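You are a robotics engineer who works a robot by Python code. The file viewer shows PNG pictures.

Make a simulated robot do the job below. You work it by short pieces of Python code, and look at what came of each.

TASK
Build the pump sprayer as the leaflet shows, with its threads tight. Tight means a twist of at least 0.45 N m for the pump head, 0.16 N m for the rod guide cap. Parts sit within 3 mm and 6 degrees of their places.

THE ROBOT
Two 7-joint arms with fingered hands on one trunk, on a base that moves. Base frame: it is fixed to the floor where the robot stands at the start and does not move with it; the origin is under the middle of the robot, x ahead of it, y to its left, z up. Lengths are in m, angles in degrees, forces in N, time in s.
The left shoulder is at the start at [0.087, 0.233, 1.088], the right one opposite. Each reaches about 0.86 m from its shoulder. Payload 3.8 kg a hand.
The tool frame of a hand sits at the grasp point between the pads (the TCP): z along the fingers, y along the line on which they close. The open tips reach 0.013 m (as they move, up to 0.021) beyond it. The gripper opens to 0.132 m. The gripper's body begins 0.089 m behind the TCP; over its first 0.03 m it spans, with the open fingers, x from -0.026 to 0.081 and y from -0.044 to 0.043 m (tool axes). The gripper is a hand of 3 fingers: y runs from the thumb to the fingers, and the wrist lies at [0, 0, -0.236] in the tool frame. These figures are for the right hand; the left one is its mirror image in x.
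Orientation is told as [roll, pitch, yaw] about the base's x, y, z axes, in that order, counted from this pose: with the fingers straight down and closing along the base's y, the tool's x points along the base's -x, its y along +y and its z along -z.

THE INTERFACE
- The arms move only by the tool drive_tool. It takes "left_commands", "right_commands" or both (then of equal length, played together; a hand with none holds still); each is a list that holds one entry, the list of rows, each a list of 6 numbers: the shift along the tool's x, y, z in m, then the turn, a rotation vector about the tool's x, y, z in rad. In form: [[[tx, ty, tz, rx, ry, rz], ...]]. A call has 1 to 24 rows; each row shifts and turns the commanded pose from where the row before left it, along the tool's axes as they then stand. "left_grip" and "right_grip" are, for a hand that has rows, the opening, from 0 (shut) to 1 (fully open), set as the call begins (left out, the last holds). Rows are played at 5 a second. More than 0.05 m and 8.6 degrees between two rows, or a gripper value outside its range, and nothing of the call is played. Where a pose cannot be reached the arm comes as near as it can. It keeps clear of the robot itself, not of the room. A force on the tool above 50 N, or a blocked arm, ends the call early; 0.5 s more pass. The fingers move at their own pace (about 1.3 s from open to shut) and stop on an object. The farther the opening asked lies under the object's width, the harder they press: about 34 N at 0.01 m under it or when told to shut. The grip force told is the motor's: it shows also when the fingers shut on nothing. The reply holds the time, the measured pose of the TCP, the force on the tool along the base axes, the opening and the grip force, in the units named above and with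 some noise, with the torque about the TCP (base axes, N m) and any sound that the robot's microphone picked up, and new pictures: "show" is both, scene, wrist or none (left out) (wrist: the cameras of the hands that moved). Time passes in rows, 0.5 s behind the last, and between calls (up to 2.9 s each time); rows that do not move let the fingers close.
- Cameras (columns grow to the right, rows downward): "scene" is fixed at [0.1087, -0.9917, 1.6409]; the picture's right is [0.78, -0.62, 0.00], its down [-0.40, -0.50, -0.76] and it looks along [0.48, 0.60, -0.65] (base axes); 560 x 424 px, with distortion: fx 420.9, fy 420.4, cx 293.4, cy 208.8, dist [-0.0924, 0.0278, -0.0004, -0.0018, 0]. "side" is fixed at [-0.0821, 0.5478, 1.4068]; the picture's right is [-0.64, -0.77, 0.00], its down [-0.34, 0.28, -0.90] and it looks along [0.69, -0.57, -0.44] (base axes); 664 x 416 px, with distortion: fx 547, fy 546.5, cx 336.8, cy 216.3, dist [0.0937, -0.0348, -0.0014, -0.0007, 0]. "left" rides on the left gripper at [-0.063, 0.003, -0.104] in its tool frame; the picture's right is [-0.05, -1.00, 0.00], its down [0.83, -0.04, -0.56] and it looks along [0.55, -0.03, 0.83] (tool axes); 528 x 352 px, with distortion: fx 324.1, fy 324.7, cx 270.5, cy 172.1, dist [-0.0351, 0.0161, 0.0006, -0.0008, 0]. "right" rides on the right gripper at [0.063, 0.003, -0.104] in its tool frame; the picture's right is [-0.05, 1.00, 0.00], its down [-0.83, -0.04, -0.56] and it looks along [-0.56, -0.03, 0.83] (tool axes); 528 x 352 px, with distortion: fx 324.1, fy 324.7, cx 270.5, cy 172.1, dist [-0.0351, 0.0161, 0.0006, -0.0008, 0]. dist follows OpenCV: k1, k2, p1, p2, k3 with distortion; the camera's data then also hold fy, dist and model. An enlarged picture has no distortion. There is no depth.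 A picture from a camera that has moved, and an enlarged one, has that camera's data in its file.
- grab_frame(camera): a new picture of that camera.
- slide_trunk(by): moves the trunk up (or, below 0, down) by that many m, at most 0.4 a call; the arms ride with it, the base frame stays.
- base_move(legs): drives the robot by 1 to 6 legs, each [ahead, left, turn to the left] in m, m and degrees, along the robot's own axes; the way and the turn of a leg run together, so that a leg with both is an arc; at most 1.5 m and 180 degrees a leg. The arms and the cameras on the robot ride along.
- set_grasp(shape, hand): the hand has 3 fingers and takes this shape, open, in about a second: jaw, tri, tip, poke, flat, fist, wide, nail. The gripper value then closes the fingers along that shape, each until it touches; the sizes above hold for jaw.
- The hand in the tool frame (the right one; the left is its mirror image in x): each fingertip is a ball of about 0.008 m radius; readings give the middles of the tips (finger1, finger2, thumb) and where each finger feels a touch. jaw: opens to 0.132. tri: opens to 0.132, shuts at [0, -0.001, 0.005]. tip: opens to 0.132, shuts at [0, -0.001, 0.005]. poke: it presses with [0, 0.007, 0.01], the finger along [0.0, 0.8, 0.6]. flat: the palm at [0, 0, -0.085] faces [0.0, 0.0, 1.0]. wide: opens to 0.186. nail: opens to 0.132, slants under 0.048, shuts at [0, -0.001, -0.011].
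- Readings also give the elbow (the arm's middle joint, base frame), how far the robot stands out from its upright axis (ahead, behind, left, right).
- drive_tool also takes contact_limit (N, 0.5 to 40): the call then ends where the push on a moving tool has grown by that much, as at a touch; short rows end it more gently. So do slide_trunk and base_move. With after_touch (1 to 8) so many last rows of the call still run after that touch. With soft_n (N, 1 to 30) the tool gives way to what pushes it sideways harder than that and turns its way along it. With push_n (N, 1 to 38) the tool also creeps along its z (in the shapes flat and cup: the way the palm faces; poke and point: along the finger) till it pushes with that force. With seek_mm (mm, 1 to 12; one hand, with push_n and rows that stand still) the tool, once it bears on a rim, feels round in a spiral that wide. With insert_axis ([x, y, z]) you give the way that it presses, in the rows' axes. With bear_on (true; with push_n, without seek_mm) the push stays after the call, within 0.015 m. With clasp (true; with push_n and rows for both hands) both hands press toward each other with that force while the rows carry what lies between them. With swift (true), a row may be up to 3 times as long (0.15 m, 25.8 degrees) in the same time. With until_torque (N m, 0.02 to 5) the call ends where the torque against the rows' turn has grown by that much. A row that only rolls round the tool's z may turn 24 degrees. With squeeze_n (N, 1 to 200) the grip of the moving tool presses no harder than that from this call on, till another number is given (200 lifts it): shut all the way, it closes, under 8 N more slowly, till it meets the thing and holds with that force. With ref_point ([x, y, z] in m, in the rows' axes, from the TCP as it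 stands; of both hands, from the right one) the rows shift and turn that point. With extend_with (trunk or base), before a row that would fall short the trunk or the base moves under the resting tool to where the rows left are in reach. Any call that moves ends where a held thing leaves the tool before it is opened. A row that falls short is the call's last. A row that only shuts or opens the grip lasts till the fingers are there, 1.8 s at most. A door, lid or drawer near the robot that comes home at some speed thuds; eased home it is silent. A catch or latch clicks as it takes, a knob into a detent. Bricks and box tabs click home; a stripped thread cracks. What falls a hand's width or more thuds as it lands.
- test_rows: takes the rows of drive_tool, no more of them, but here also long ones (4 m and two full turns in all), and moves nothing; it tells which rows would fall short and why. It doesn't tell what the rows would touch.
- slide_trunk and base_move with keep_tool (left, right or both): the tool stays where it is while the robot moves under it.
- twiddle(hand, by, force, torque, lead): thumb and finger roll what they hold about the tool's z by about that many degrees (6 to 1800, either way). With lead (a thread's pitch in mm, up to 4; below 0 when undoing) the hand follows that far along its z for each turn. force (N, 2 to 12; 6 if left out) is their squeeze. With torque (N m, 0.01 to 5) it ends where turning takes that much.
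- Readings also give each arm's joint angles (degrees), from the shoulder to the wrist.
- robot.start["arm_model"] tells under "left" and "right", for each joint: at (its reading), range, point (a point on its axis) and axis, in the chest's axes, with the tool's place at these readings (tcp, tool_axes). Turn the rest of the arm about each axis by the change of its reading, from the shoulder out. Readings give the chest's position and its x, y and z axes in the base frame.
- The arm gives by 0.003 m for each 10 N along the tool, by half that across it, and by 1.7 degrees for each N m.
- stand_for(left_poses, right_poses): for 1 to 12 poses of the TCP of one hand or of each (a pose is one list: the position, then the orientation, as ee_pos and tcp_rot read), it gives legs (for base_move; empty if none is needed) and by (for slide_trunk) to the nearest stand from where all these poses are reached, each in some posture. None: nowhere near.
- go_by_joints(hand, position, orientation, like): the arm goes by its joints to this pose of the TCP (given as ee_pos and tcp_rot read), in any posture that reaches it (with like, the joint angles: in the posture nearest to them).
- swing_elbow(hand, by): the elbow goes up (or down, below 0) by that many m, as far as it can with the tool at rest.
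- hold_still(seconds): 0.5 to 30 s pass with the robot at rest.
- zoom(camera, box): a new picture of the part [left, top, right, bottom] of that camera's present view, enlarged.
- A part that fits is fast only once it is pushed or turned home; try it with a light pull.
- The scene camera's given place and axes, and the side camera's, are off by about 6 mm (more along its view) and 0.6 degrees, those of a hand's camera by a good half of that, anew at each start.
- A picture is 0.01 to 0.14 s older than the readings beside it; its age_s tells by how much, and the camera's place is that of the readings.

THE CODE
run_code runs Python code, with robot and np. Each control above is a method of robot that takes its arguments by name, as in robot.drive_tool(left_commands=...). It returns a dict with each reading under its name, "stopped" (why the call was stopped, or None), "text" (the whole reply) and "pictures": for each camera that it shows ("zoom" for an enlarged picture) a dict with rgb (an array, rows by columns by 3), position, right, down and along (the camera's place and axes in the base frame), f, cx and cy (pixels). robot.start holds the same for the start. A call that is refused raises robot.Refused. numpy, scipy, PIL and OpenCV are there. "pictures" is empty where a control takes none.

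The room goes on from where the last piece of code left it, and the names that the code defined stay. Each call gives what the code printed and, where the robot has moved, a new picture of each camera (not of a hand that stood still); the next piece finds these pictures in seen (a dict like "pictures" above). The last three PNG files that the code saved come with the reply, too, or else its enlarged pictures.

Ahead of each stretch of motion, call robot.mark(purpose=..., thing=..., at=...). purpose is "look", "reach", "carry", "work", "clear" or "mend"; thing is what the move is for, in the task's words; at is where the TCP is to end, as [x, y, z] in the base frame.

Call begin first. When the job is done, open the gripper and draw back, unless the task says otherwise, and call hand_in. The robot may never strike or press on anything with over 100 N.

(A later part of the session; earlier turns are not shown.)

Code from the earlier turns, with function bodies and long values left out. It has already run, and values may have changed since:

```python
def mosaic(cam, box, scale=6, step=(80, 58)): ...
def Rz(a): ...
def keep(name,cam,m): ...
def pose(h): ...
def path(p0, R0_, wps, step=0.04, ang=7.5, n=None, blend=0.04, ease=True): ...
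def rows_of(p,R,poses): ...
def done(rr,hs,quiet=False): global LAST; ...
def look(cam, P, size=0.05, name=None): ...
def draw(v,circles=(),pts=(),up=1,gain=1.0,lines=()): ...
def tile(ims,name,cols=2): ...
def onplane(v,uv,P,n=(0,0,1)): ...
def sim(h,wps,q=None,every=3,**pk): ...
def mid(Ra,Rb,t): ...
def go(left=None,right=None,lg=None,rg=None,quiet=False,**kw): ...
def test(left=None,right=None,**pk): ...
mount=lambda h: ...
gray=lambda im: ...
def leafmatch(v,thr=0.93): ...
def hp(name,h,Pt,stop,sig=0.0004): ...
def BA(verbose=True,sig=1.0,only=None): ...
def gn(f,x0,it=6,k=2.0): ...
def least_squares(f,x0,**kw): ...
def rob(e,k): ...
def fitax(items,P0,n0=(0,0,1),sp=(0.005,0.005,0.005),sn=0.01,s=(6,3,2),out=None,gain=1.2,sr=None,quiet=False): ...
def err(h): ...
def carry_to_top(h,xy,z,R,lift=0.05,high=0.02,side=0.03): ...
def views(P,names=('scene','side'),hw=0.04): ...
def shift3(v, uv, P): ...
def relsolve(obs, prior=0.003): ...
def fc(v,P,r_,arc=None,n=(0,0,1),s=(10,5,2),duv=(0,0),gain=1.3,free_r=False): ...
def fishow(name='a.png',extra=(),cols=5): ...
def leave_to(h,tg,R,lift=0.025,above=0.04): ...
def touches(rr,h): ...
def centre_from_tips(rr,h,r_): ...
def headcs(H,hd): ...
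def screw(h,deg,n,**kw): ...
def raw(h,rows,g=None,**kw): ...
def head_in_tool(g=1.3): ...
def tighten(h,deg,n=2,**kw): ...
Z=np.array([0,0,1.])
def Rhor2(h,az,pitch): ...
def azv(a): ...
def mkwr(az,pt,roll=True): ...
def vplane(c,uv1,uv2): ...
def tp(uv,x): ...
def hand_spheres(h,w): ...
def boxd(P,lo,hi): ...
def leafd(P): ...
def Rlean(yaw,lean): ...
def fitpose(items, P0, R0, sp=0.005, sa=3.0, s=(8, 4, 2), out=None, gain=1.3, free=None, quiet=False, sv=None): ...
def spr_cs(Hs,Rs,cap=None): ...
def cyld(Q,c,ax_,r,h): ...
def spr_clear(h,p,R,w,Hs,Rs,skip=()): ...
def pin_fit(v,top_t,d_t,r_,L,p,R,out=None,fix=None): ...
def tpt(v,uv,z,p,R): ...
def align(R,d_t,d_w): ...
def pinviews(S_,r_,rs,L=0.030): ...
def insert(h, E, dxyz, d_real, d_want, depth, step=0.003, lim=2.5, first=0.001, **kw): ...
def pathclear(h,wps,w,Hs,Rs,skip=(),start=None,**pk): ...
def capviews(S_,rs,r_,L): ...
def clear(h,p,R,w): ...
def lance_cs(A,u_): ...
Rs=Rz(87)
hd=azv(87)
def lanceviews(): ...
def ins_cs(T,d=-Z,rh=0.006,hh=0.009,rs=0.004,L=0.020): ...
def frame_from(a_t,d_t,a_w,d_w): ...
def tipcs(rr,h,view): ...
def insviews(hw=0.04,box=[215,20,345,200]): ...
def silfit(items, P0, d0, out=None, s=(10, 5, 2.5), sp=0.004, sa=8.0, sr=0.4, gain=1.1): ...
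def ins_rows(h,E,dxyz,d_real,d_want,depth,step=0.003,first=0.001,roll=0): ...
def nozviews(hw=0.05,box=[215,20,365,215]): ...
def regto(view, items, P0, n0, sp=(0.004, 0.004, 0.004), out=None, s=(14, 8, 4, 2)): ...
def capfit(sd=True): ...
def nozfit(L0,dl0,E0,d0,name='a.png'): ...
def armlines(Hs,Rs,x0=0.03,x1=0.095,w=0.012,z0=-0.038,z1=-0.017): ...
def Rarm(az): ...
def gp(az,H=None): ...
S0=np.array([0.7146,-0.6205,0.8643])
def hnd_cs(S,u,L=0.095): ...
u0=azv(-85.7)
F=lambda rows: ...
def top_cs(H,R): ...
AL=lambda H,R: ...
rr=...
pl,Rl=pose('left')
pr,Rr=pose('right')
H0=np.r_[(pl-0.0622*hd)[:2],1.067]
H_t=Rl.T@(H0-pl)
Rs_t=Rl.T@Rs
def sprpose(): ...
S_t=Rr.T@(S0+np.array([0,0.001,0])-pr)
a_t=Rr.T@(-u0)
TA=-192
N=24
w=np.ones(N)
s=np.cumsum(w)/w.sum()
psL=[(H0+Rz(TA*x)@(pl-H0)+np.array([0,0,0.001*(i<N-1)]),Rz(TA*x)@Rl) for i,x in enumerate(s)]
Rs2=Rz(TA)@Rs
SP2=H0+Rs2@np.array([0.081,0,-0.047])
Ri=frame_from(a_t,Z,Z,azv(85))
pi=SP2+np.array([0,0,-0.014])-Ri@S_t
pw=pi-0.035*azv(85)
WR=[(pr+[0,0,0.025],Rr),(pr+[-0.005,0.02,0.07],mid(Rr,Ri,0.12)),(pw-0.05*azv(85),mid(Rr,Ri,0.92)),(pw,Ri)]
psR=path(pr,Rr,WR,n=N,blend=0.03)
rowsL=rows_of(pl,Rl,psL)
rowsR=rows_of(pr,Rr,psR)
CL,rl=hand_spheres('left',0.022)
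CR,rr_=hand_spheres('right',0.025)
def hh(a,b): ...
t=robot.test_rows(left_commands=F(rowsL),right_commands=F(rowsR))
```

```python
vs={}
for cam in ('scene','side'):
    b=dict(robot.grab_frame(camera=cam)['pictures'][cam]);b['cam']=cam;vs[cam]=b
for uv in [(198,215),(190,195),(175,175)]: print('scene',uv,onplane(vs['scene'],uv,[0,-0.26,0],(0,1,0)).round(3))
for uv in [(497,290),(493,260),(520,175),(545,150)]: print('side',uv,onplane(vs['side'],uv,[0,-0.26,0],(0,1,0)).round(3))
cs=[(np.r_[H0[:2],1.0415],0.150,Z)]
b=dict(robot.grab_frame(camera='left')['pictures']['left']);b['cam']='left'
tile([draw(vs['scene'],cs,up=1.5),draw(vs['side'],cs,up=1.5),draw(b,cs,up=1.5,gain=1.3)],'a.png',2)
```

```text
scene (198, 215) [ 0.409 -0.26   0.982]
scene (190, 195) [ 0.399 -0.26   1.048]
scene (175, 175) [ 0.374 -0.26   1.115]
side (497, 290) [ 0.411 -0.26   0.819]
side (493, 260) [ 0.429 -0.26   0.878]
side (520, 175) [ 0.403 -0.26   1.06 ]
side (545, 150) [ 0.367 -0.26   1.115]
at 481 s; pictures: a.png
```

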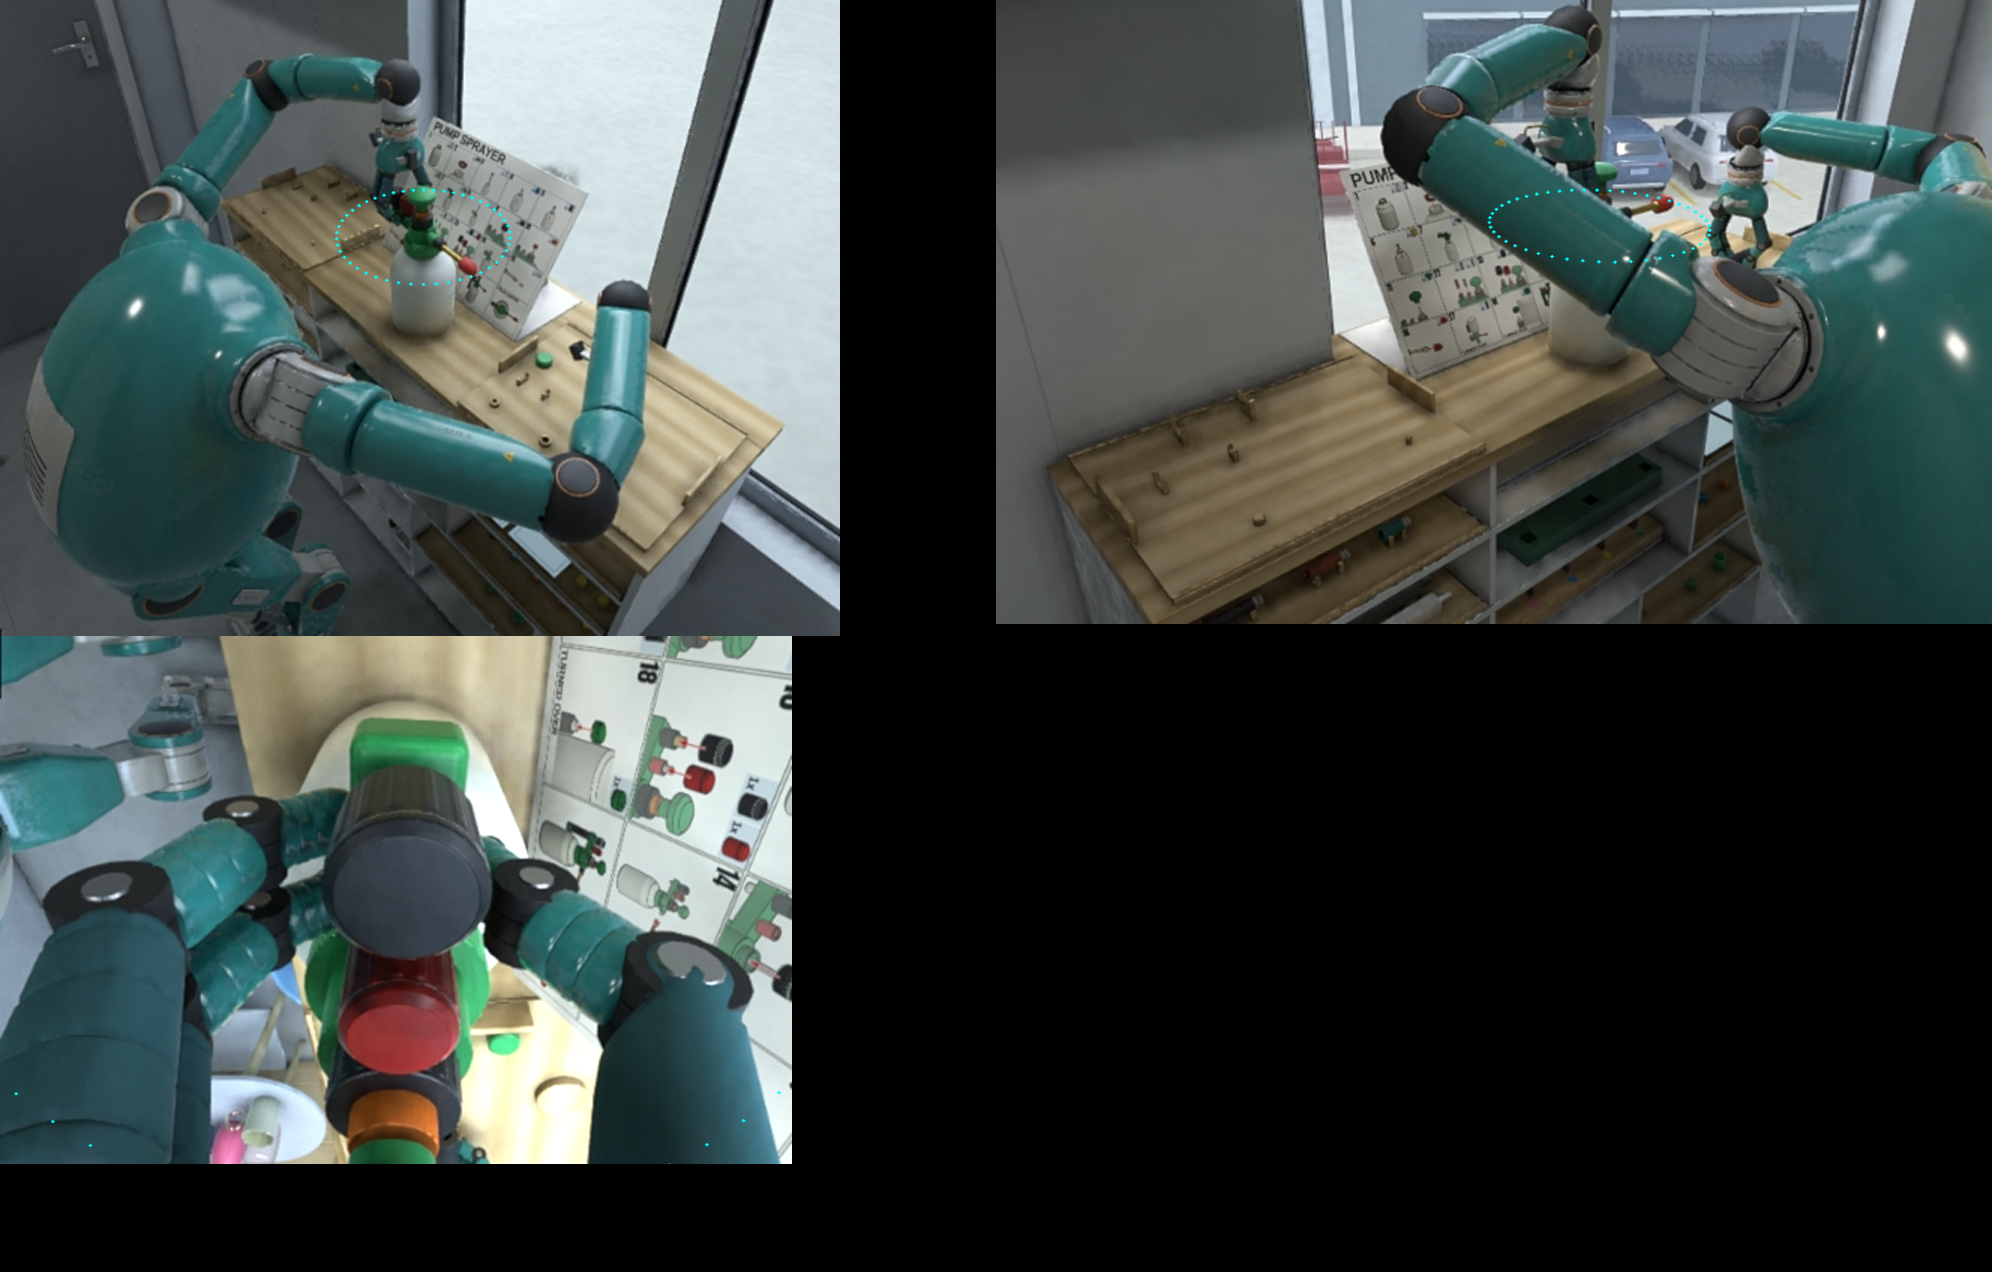

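```python
robot.mark(purpose='carry',thing='handle (right), while the left turns the sprayer to take it',at=list(pw))
rr=done(robot.drive_tool(left_commands=F(rowsL),right_commands=F(rowsR)),['left','right'])
def hviews():
    H,R=sprpose();pr,Rr=pose('right');S=pr+Rr@S_t;d=Rr@a_t;SP=H+R@np.array([0.081,0,-0.047])
    print('socket',S,'off',(R.T@(S-SP)*1000).round(1),'dir',d,'H',H)
    look('scene',SP-0.03*Z,0.085,'scA');keep('RA','right',mosaic('right',[200,0,380,240],3.5));keep('LA','left',mosaic('left',[190,0,360,130],4))
    cs=hnd_cs(S,-d,0.083)+[(SP,0.0058,R[:,2]),(SP+0.0135*R[:,2],0.0058,R[:,2])]
    tile([draw('scA',cs+spr_cs(H,R)[:3],lines=AL(H,R),up=1.5,gain=1.5),draw('RA',cs,lines=AL(H,R),gain=1.4),draw('LA',cs,lines=AL(H,R),gain=1.4)],'a.png',2)
hviews()
```

```text
t 485.9 stopped: None
  left p [ 0.6553 -0.3035  1.0491] rpy [   0.     0.1 -105.1] F [-1.7, -0.2, 0.2] M [-0.02, -0.01, 0.06] w 0.0218 gf 30.0 q [137.5, 37.2, -70.0, 88.9, -66.9, 101.1, -109.5]
   tips [[-0.0121, 0.0181, 0.0047], [0.012, 0.0166, 0.0049], [0.0007, -0.0192, 0.003]]
  right p [ 0.646  -0.3616  0.969 ] rpy [  0.2  83.8 -94.8] F [0.7, -0.4, -0.5] M [0.02, -0.01, -0.01] w 0.0244 gf 29.8 q [37.6, 69.7, -9.2, 122.9, 139.4, -43.8, 24.5]
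   tips [[0.0119, 0.0186, 0.0052], [-0.0124, 0.0191, 0.0056], [0.0, -0.0189, 0.0033]]
  | left_touch: [[-0.0123, 0.014, 0.0043], [0.0113, 0.0123, 0.0046], [-0.0001, -0.0128, 0.0047]]
  | right_touch: [[0.0109, 0.0141, 0.0033], [-0.0127, 0.0139, 0.0041], [0.0004, -0.0143, 0.0036]]
  | left joints allow a turn about the tool's z of: [60.0, -300.0]
  | right joints allow a turn about the tool's z of: [170.0, -220.0]
socket [ 0.6475 -0.3583  1.0091] off [ 36.1   6.8 -12.9] dir [-0.0009  0.0007  1.    ] H [ 0.6716 -0.2435  1.069 ]
at 486 s; pictures: scene, right, left, side, a.png
```

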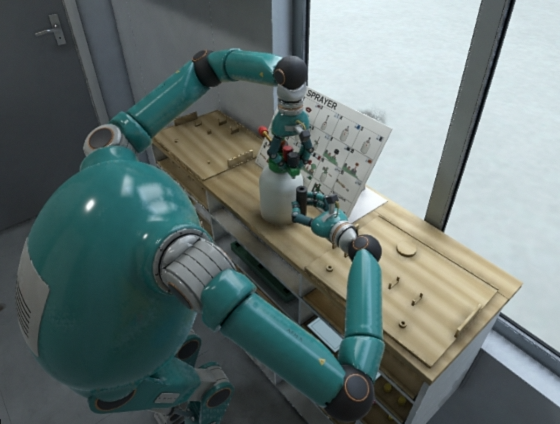

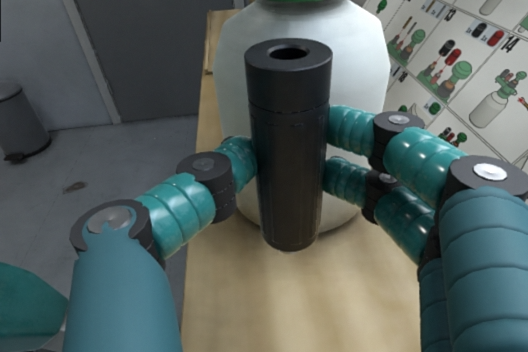

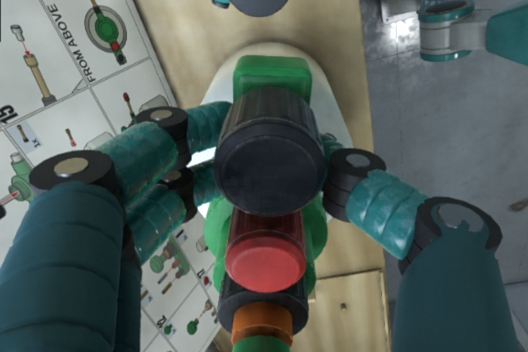

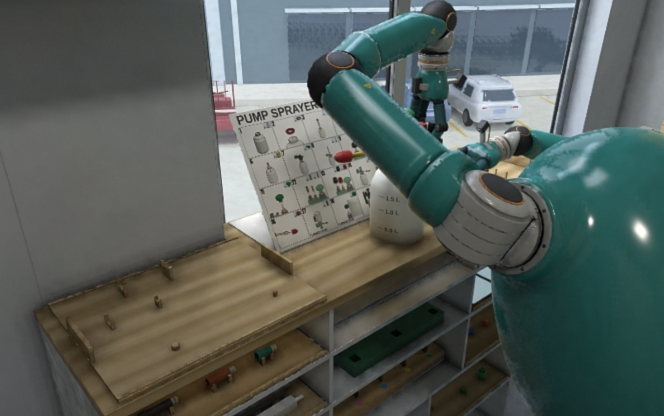

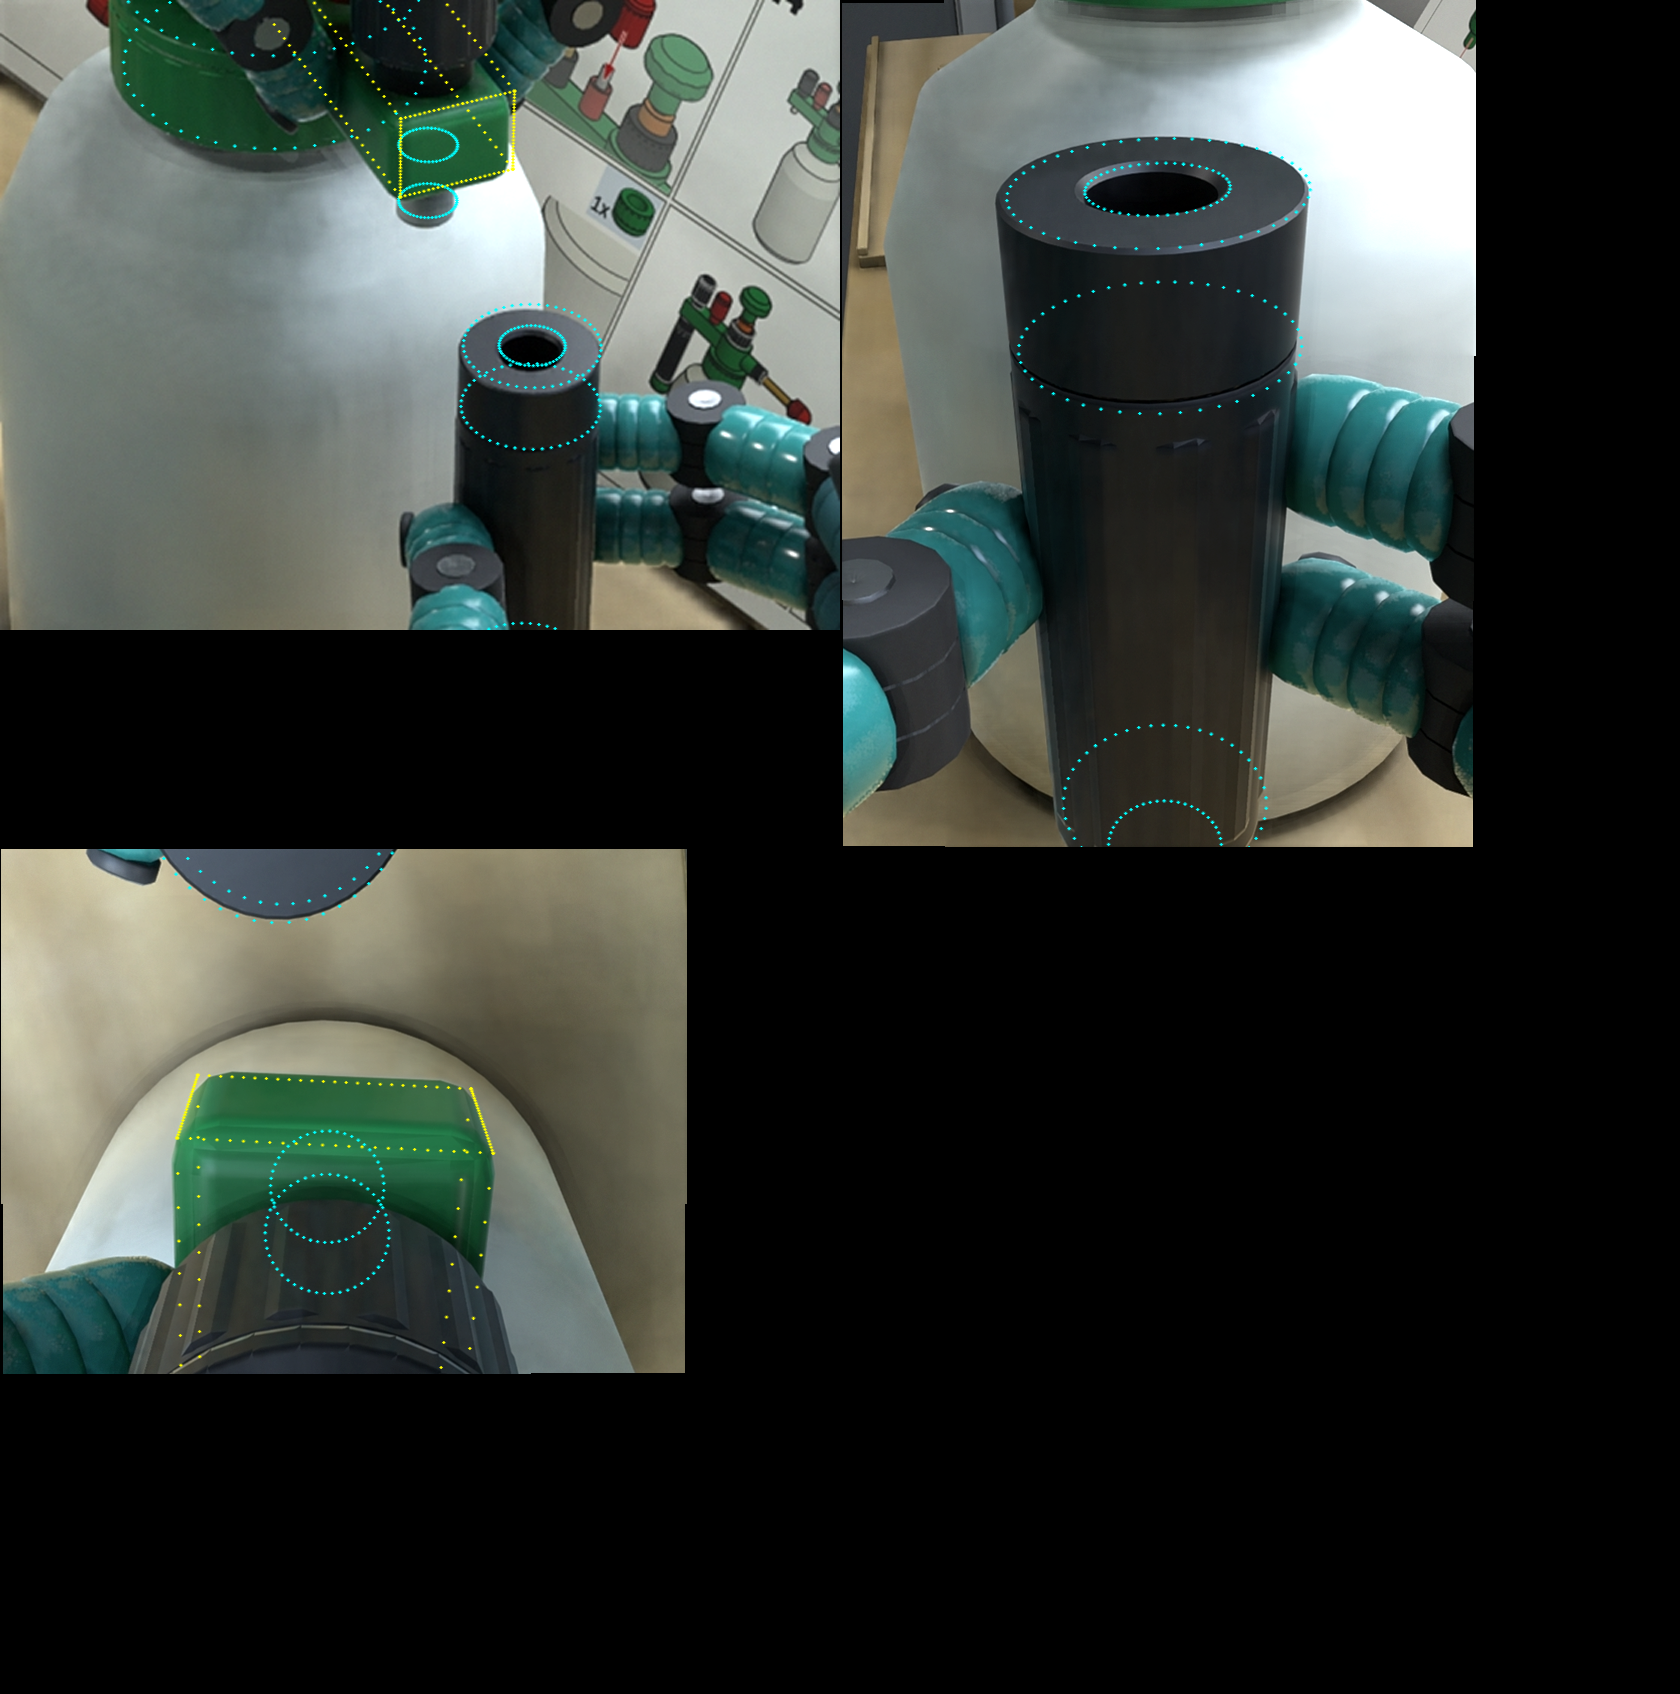

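```python
H,R=sprpose();pr,Rr=pose('right');S=pr+Rr@S_t;SP=H+R@np.array([0.081,0,-0.047])
d=SP-S;d[2]=0.0055
robot.mark(purpose='carry',thing='handle',at=list(pr+d))
rr=go(right=[(pr+d*[0.8,0.8,0.3],Rr),(pr+d,Rr)],n=4,tail=1,blend=0.008)
hviews()
```

```text
t 487.6 stopped: None
  right p [ 0.6499 -0.3269  0.973 ] rpy [ -0.4  83.8 -95.4] F [1.0, -0.1, 0.1] M [-0.02, -0.01, 0.0] w 0.0244 gf 29.8 q [45.2, 68.4, -16.7, 124.4, 134.2, -38.3, 30.0]
   tips [[0.0119, 0.0186, 0.0052], [-0.0124, 0.0191, 0.0056], [0.0, -0.0189, 0.0033]]
  | left_touch: [[-0.0113, 0.0133, 0.0053], [0.0115, 0.0119, 0.0054], [-0.0002, -0.0143, 0.0038]]
  | right_touch: [[0.0112, 0.014, 0.0038], [-0.012, 0.0137, 0.004], [-0.0001, -0.0145, 0.004]]
  | right joints allow a turn about the tool's z of: [160.0, -220.0]
socket [ 0.6514 -0.3235  1.0131] off [ 1.5  1.4 -8.8] dir [0.0003 0.0016 1.    ] H [ 0.6716 -0.2436  1.069 ]
at 488 s; pictures: scene, right, side, a.png
```

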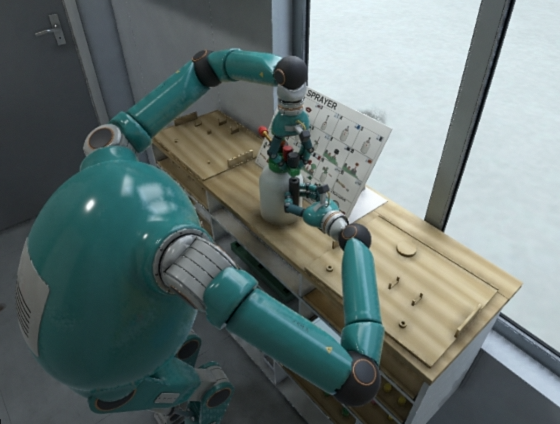

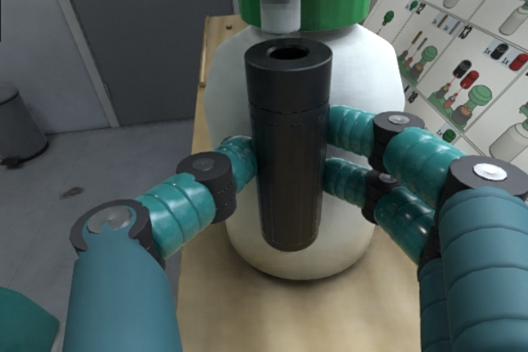

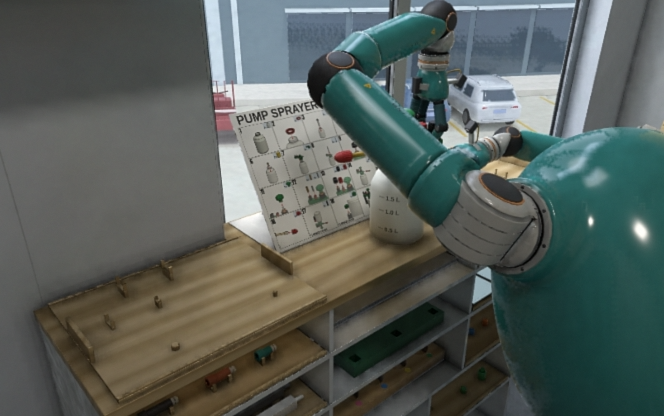

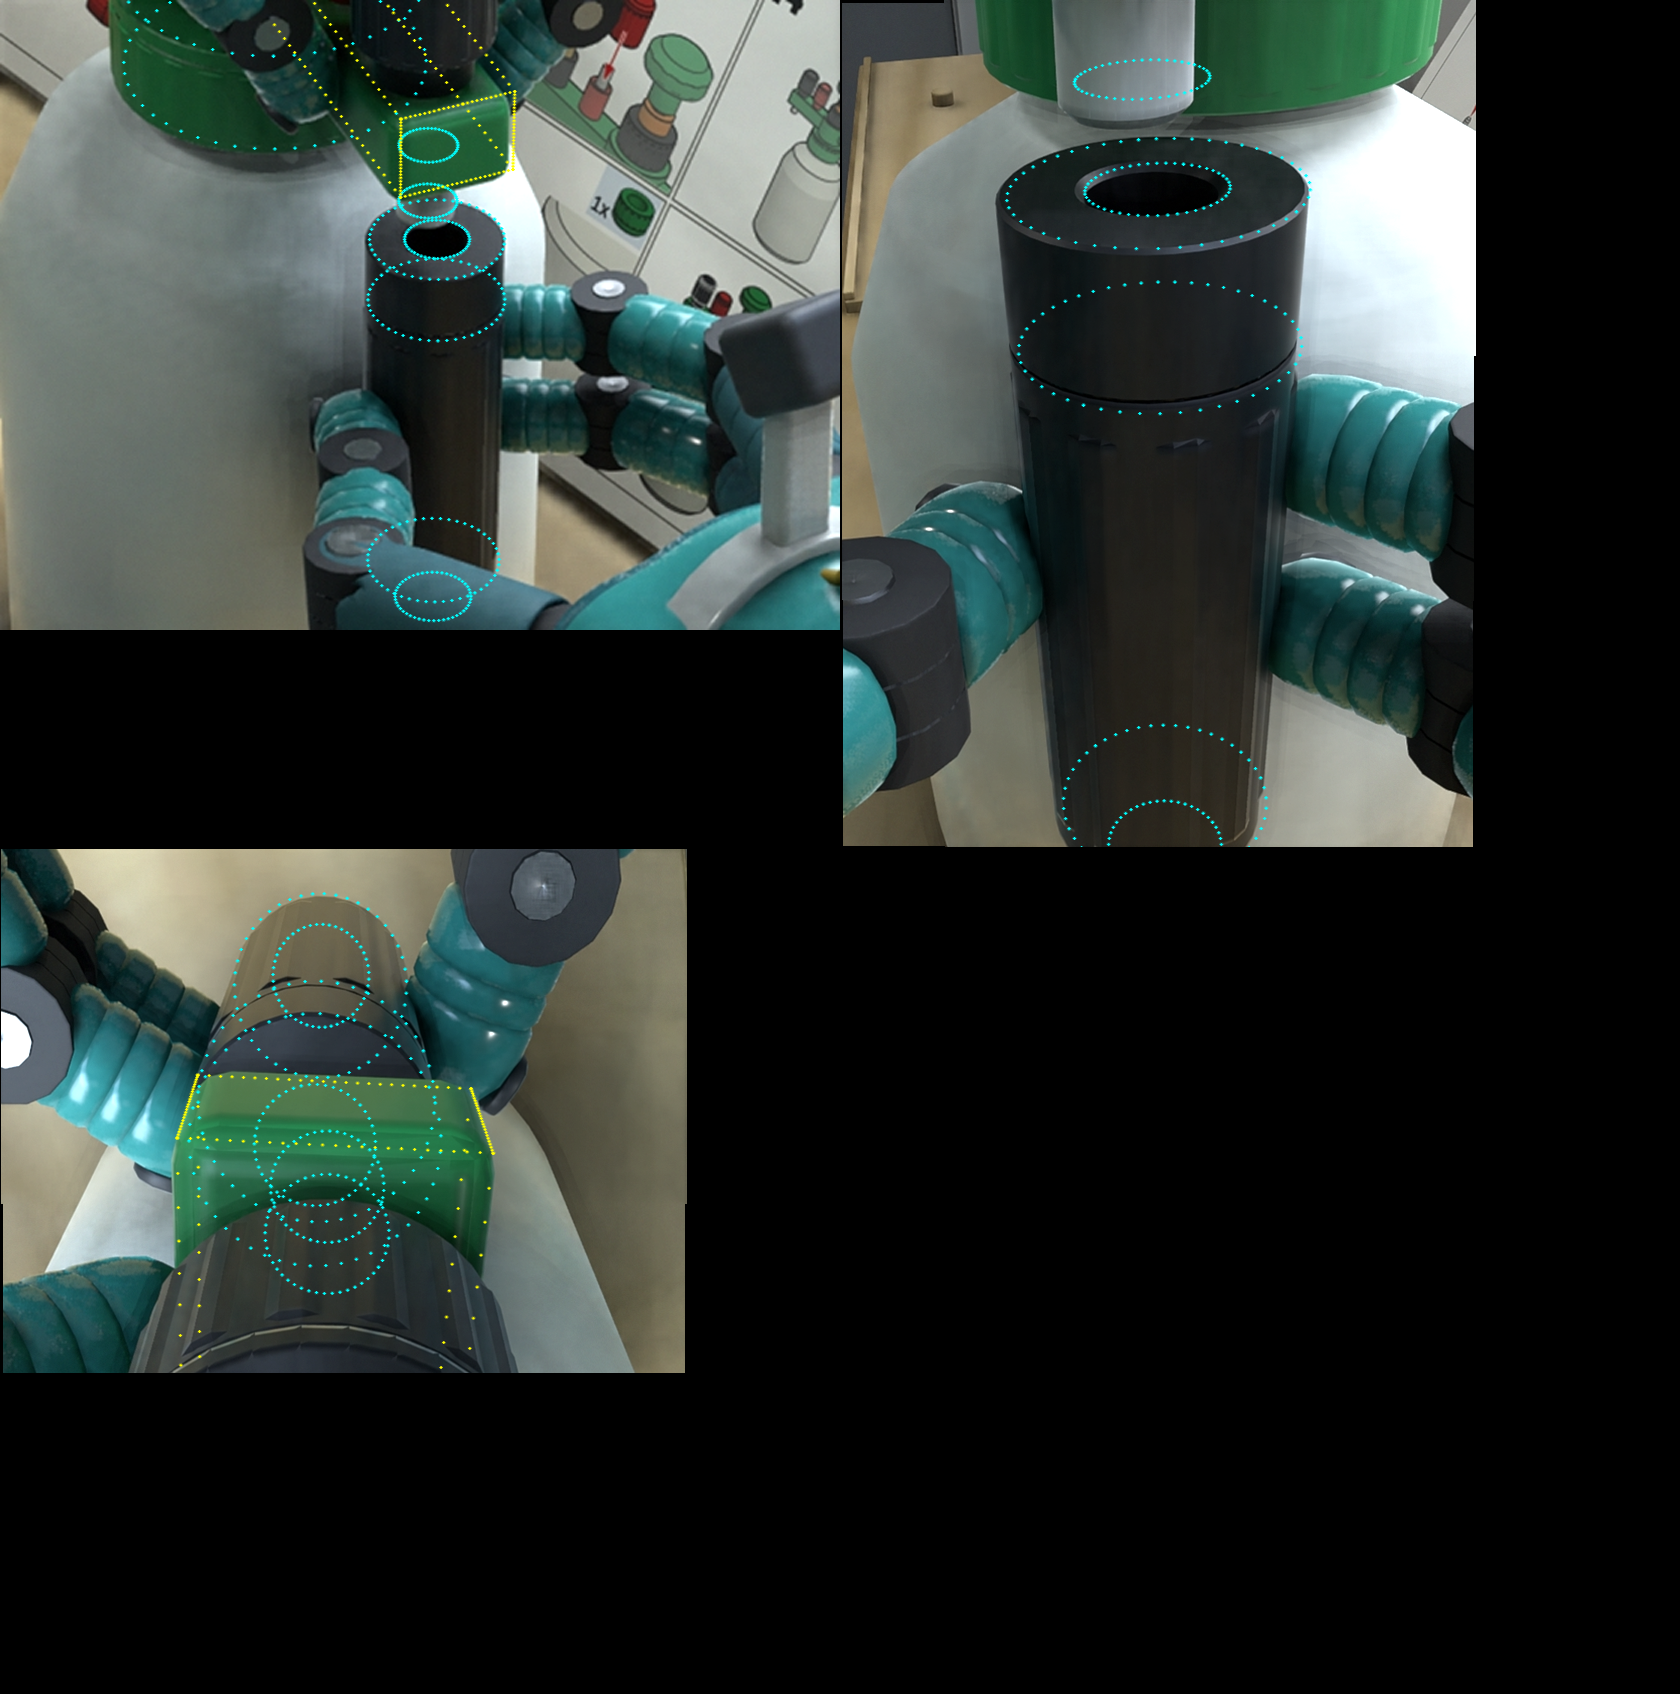

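```python
def hfit(dSP=np.array([-0.0014,0,-0.002]),dS=np.array([-0.0005,0,0])):
    H,R=sprpose();pr,Rr=pose('right');S=pr+Rr@S_t;d=Rr@a_t;SP=H+R@np.array([0.081,0,-0.047]);out=[]
    look('scene',SP-0.005*Z,0.035,'scB');keep('RB','right',mosaic('right',[235,0,345,90],6))
    S1,_=fitax([('scB',0,0.0135,[(170,370)]),('scB',-0.0008,0.0061,[(170,370)]),('RB',0,0.0135,[(170,370)]),('RB',0,0.0070,[(170,370)])],S+dS,d,s=(10,6,3,2),out=out,sr=0.25,gain=1.6)
    P1,_=silfit([('RB',0.002,0.008,0.0058,(1,-1)),('scB',0.0012,0.003,0.0058,(1,-1))],SP+dSP,R[:,2],out=out,sa=0.01,s=(12,6,3),sr=0.1)
    P2,_=fitax([('RB',0,0.005,[(215,325)]),('scB',0,0.005,[(215,325)])],P1,R[:,2],sp=(0.0001,0.0001,0.003),s=(10,6,3),out=out)
    Sa,da=silfit([('RA',-0.035,-0.002,0.0139,(1,-1)),('RA',-0.078,-0.062,0.0139,(1,-1)),('scA',-0.03,-0.002,0.0139,(-1,)),('scA',-0.065,-0.05,0.0139,(1,)),('scA',-0.016,-0.004,0.0139,(1,))],S1,d,out=out,sa=2,gain=1.6)
    tile(out,'b.png',4);print('socket - spigot',(S1-P2)*1000,'dir',da);return S1,da,P2
S1,da,P2=hfit()
```

```text
fit [ 0.6509 -0.3237  1.0133] axis [0.0003 0.0015 1.    ] tilt 0.0 err [0.78, 0.72, 0.78, 0.28] ('dr', array([ 0.39, -0.2 ,  0.13, -0.16]))
axis [ 0.6489 -0.3229  1.0199] [-0.0022 -0.0001  1.    ] dr [0.] err [0.0, 0.0, -0.1, 0.1]
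fit [ 0.649  -0.3229  1.0197] axis [-0.0022 -0.0001  1.    ] tilt 0.0 err [0.26, 1.25] 
axis [ 0.6508 -0.3237  1.0133] [0.0023 0.0051 1.    ] dr [-0.02] err [-0.3, 0.1, -0.2, 0.2, -0.2, 0.2, 0.3]
socket - spigot [ 1.8915 -0.8163 -6.4238] dir [0.0023 0.0051 1.    ]
at 488 s; pictures: b.png
```

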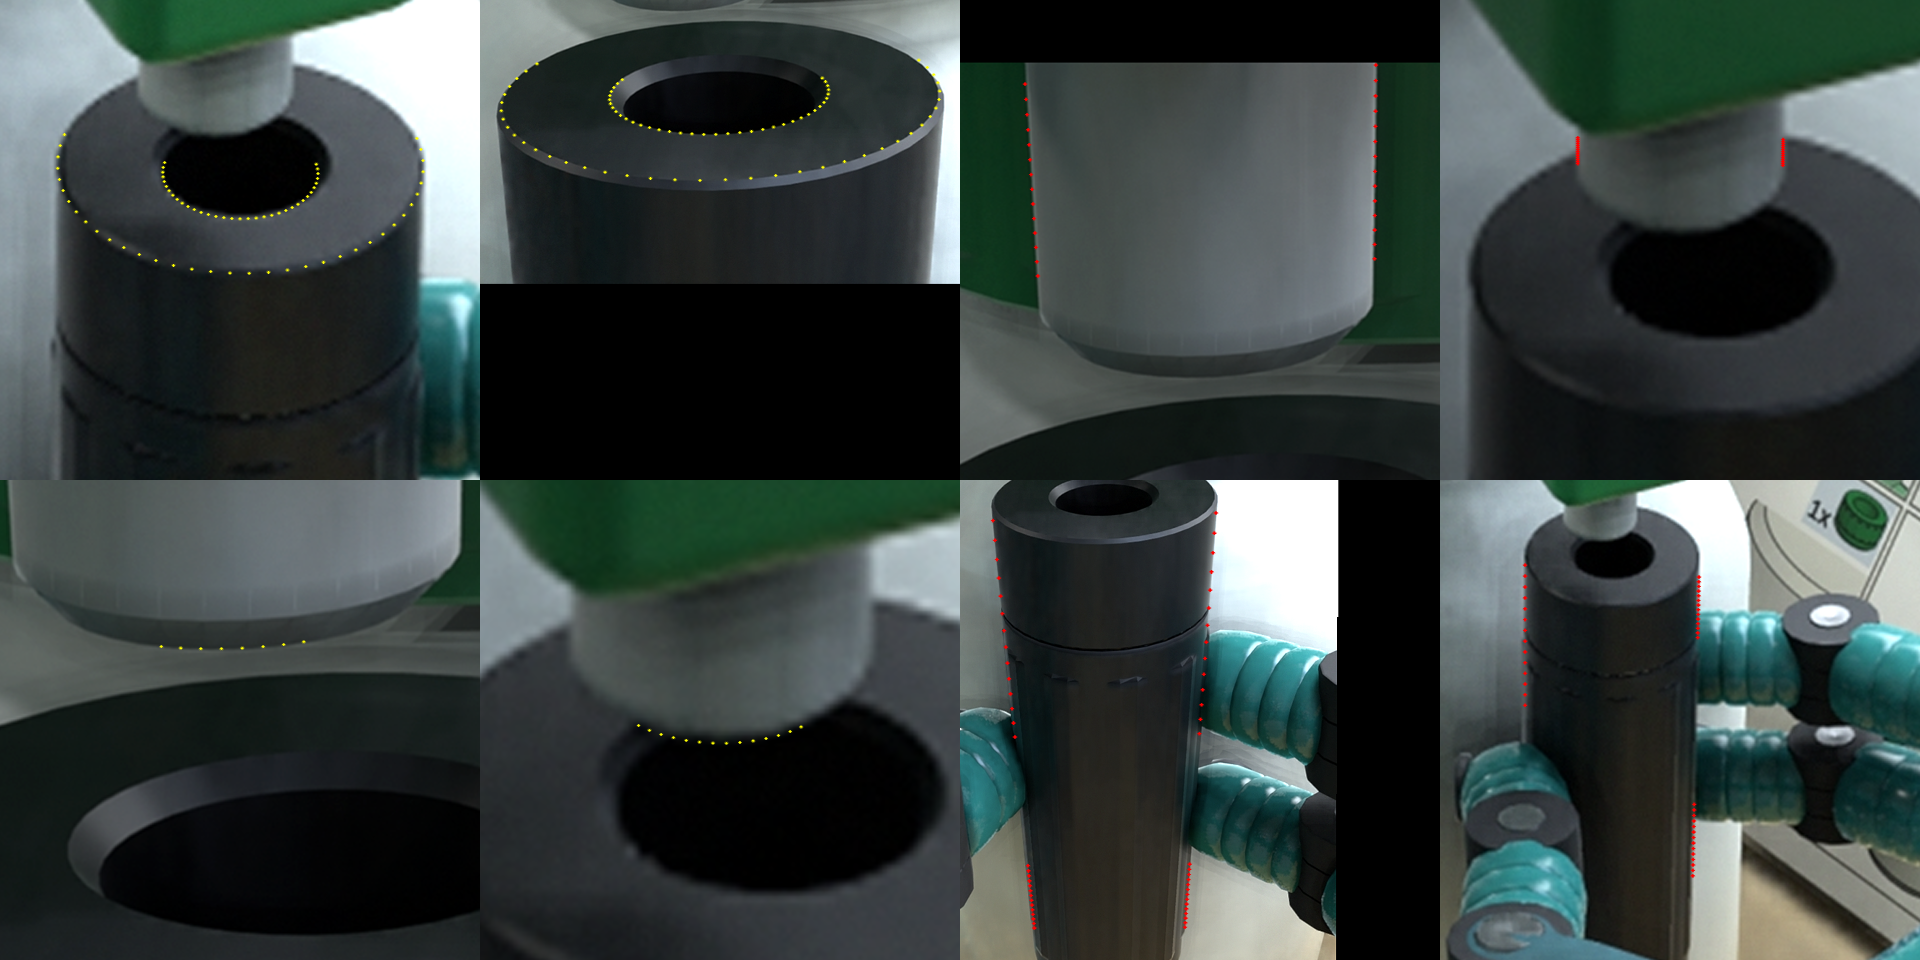

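```python
robot.mark(purpose='work',thing='handle',at=list(pose('right')[0]+np.array([-0.0018,0.0009,0.02])))
rr=insert('right',S1,[-0.0018,0.0009,0],Z,Z,0.029,step=0.003,lim=11,first=0.0015)
print(rr['left_ft_force'],rr['left_ee_pos'])
hviews()
```

```text
t 490.6 stopped: stopped in row 11 (right hand): the force on the tool changed by as much as was asked; the commanded pose now lies on the row's line, as far along as the tool got
  right p [ 0.6486 -0.3266  0.9954] rpy [ -0.6  83.6 -95.6] F [0.2, -0.6, -3.5] M [-0.06, 0.06, -0.02] w 0.0244 gf 30.3 q [47.2, 70.4, -15.4, 125.7, 134.8, -37.8, 33.6]
   tips [[0.0119, 0.0186, 0.0052], [-0.0124, 0.0191, 0.0056], [0.0, -0.0189, 0.0033]]
  | left_touch: [[-0.0121, 0.0116, 0.0052], [0.0122, 0.0129, 0.0047], [0.0002, -0.014, 0.0032]]
  | right_touch: [[0.0123, 0.0133, 0.0041], [-0.01, 0.0138, 0.0042], [0.0003, -0.0142, 0.0035]]
  | right joints allow a turn about the tool's z of: [160.0, -230.0]
  | heard: snap
  | stopped in row 11 (right hand): the force on the tool changed by as much as was asked; the commanded pose now lies on the row's line, as far along as the tool got
  went along 22.4 mm
[-1.1, 0.4, 0.0] [0.6556, -0.3023, 1.0519]
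socket [ 0.6501 -0.3232  1.0355] off [ 3.1 -0.4 12. ] dir [0.0009 0.0045 1.    ] H [ 0.6726 -0.2421  1.0705]
at 491 s; pictures: scene, right, left, side, a.png
```

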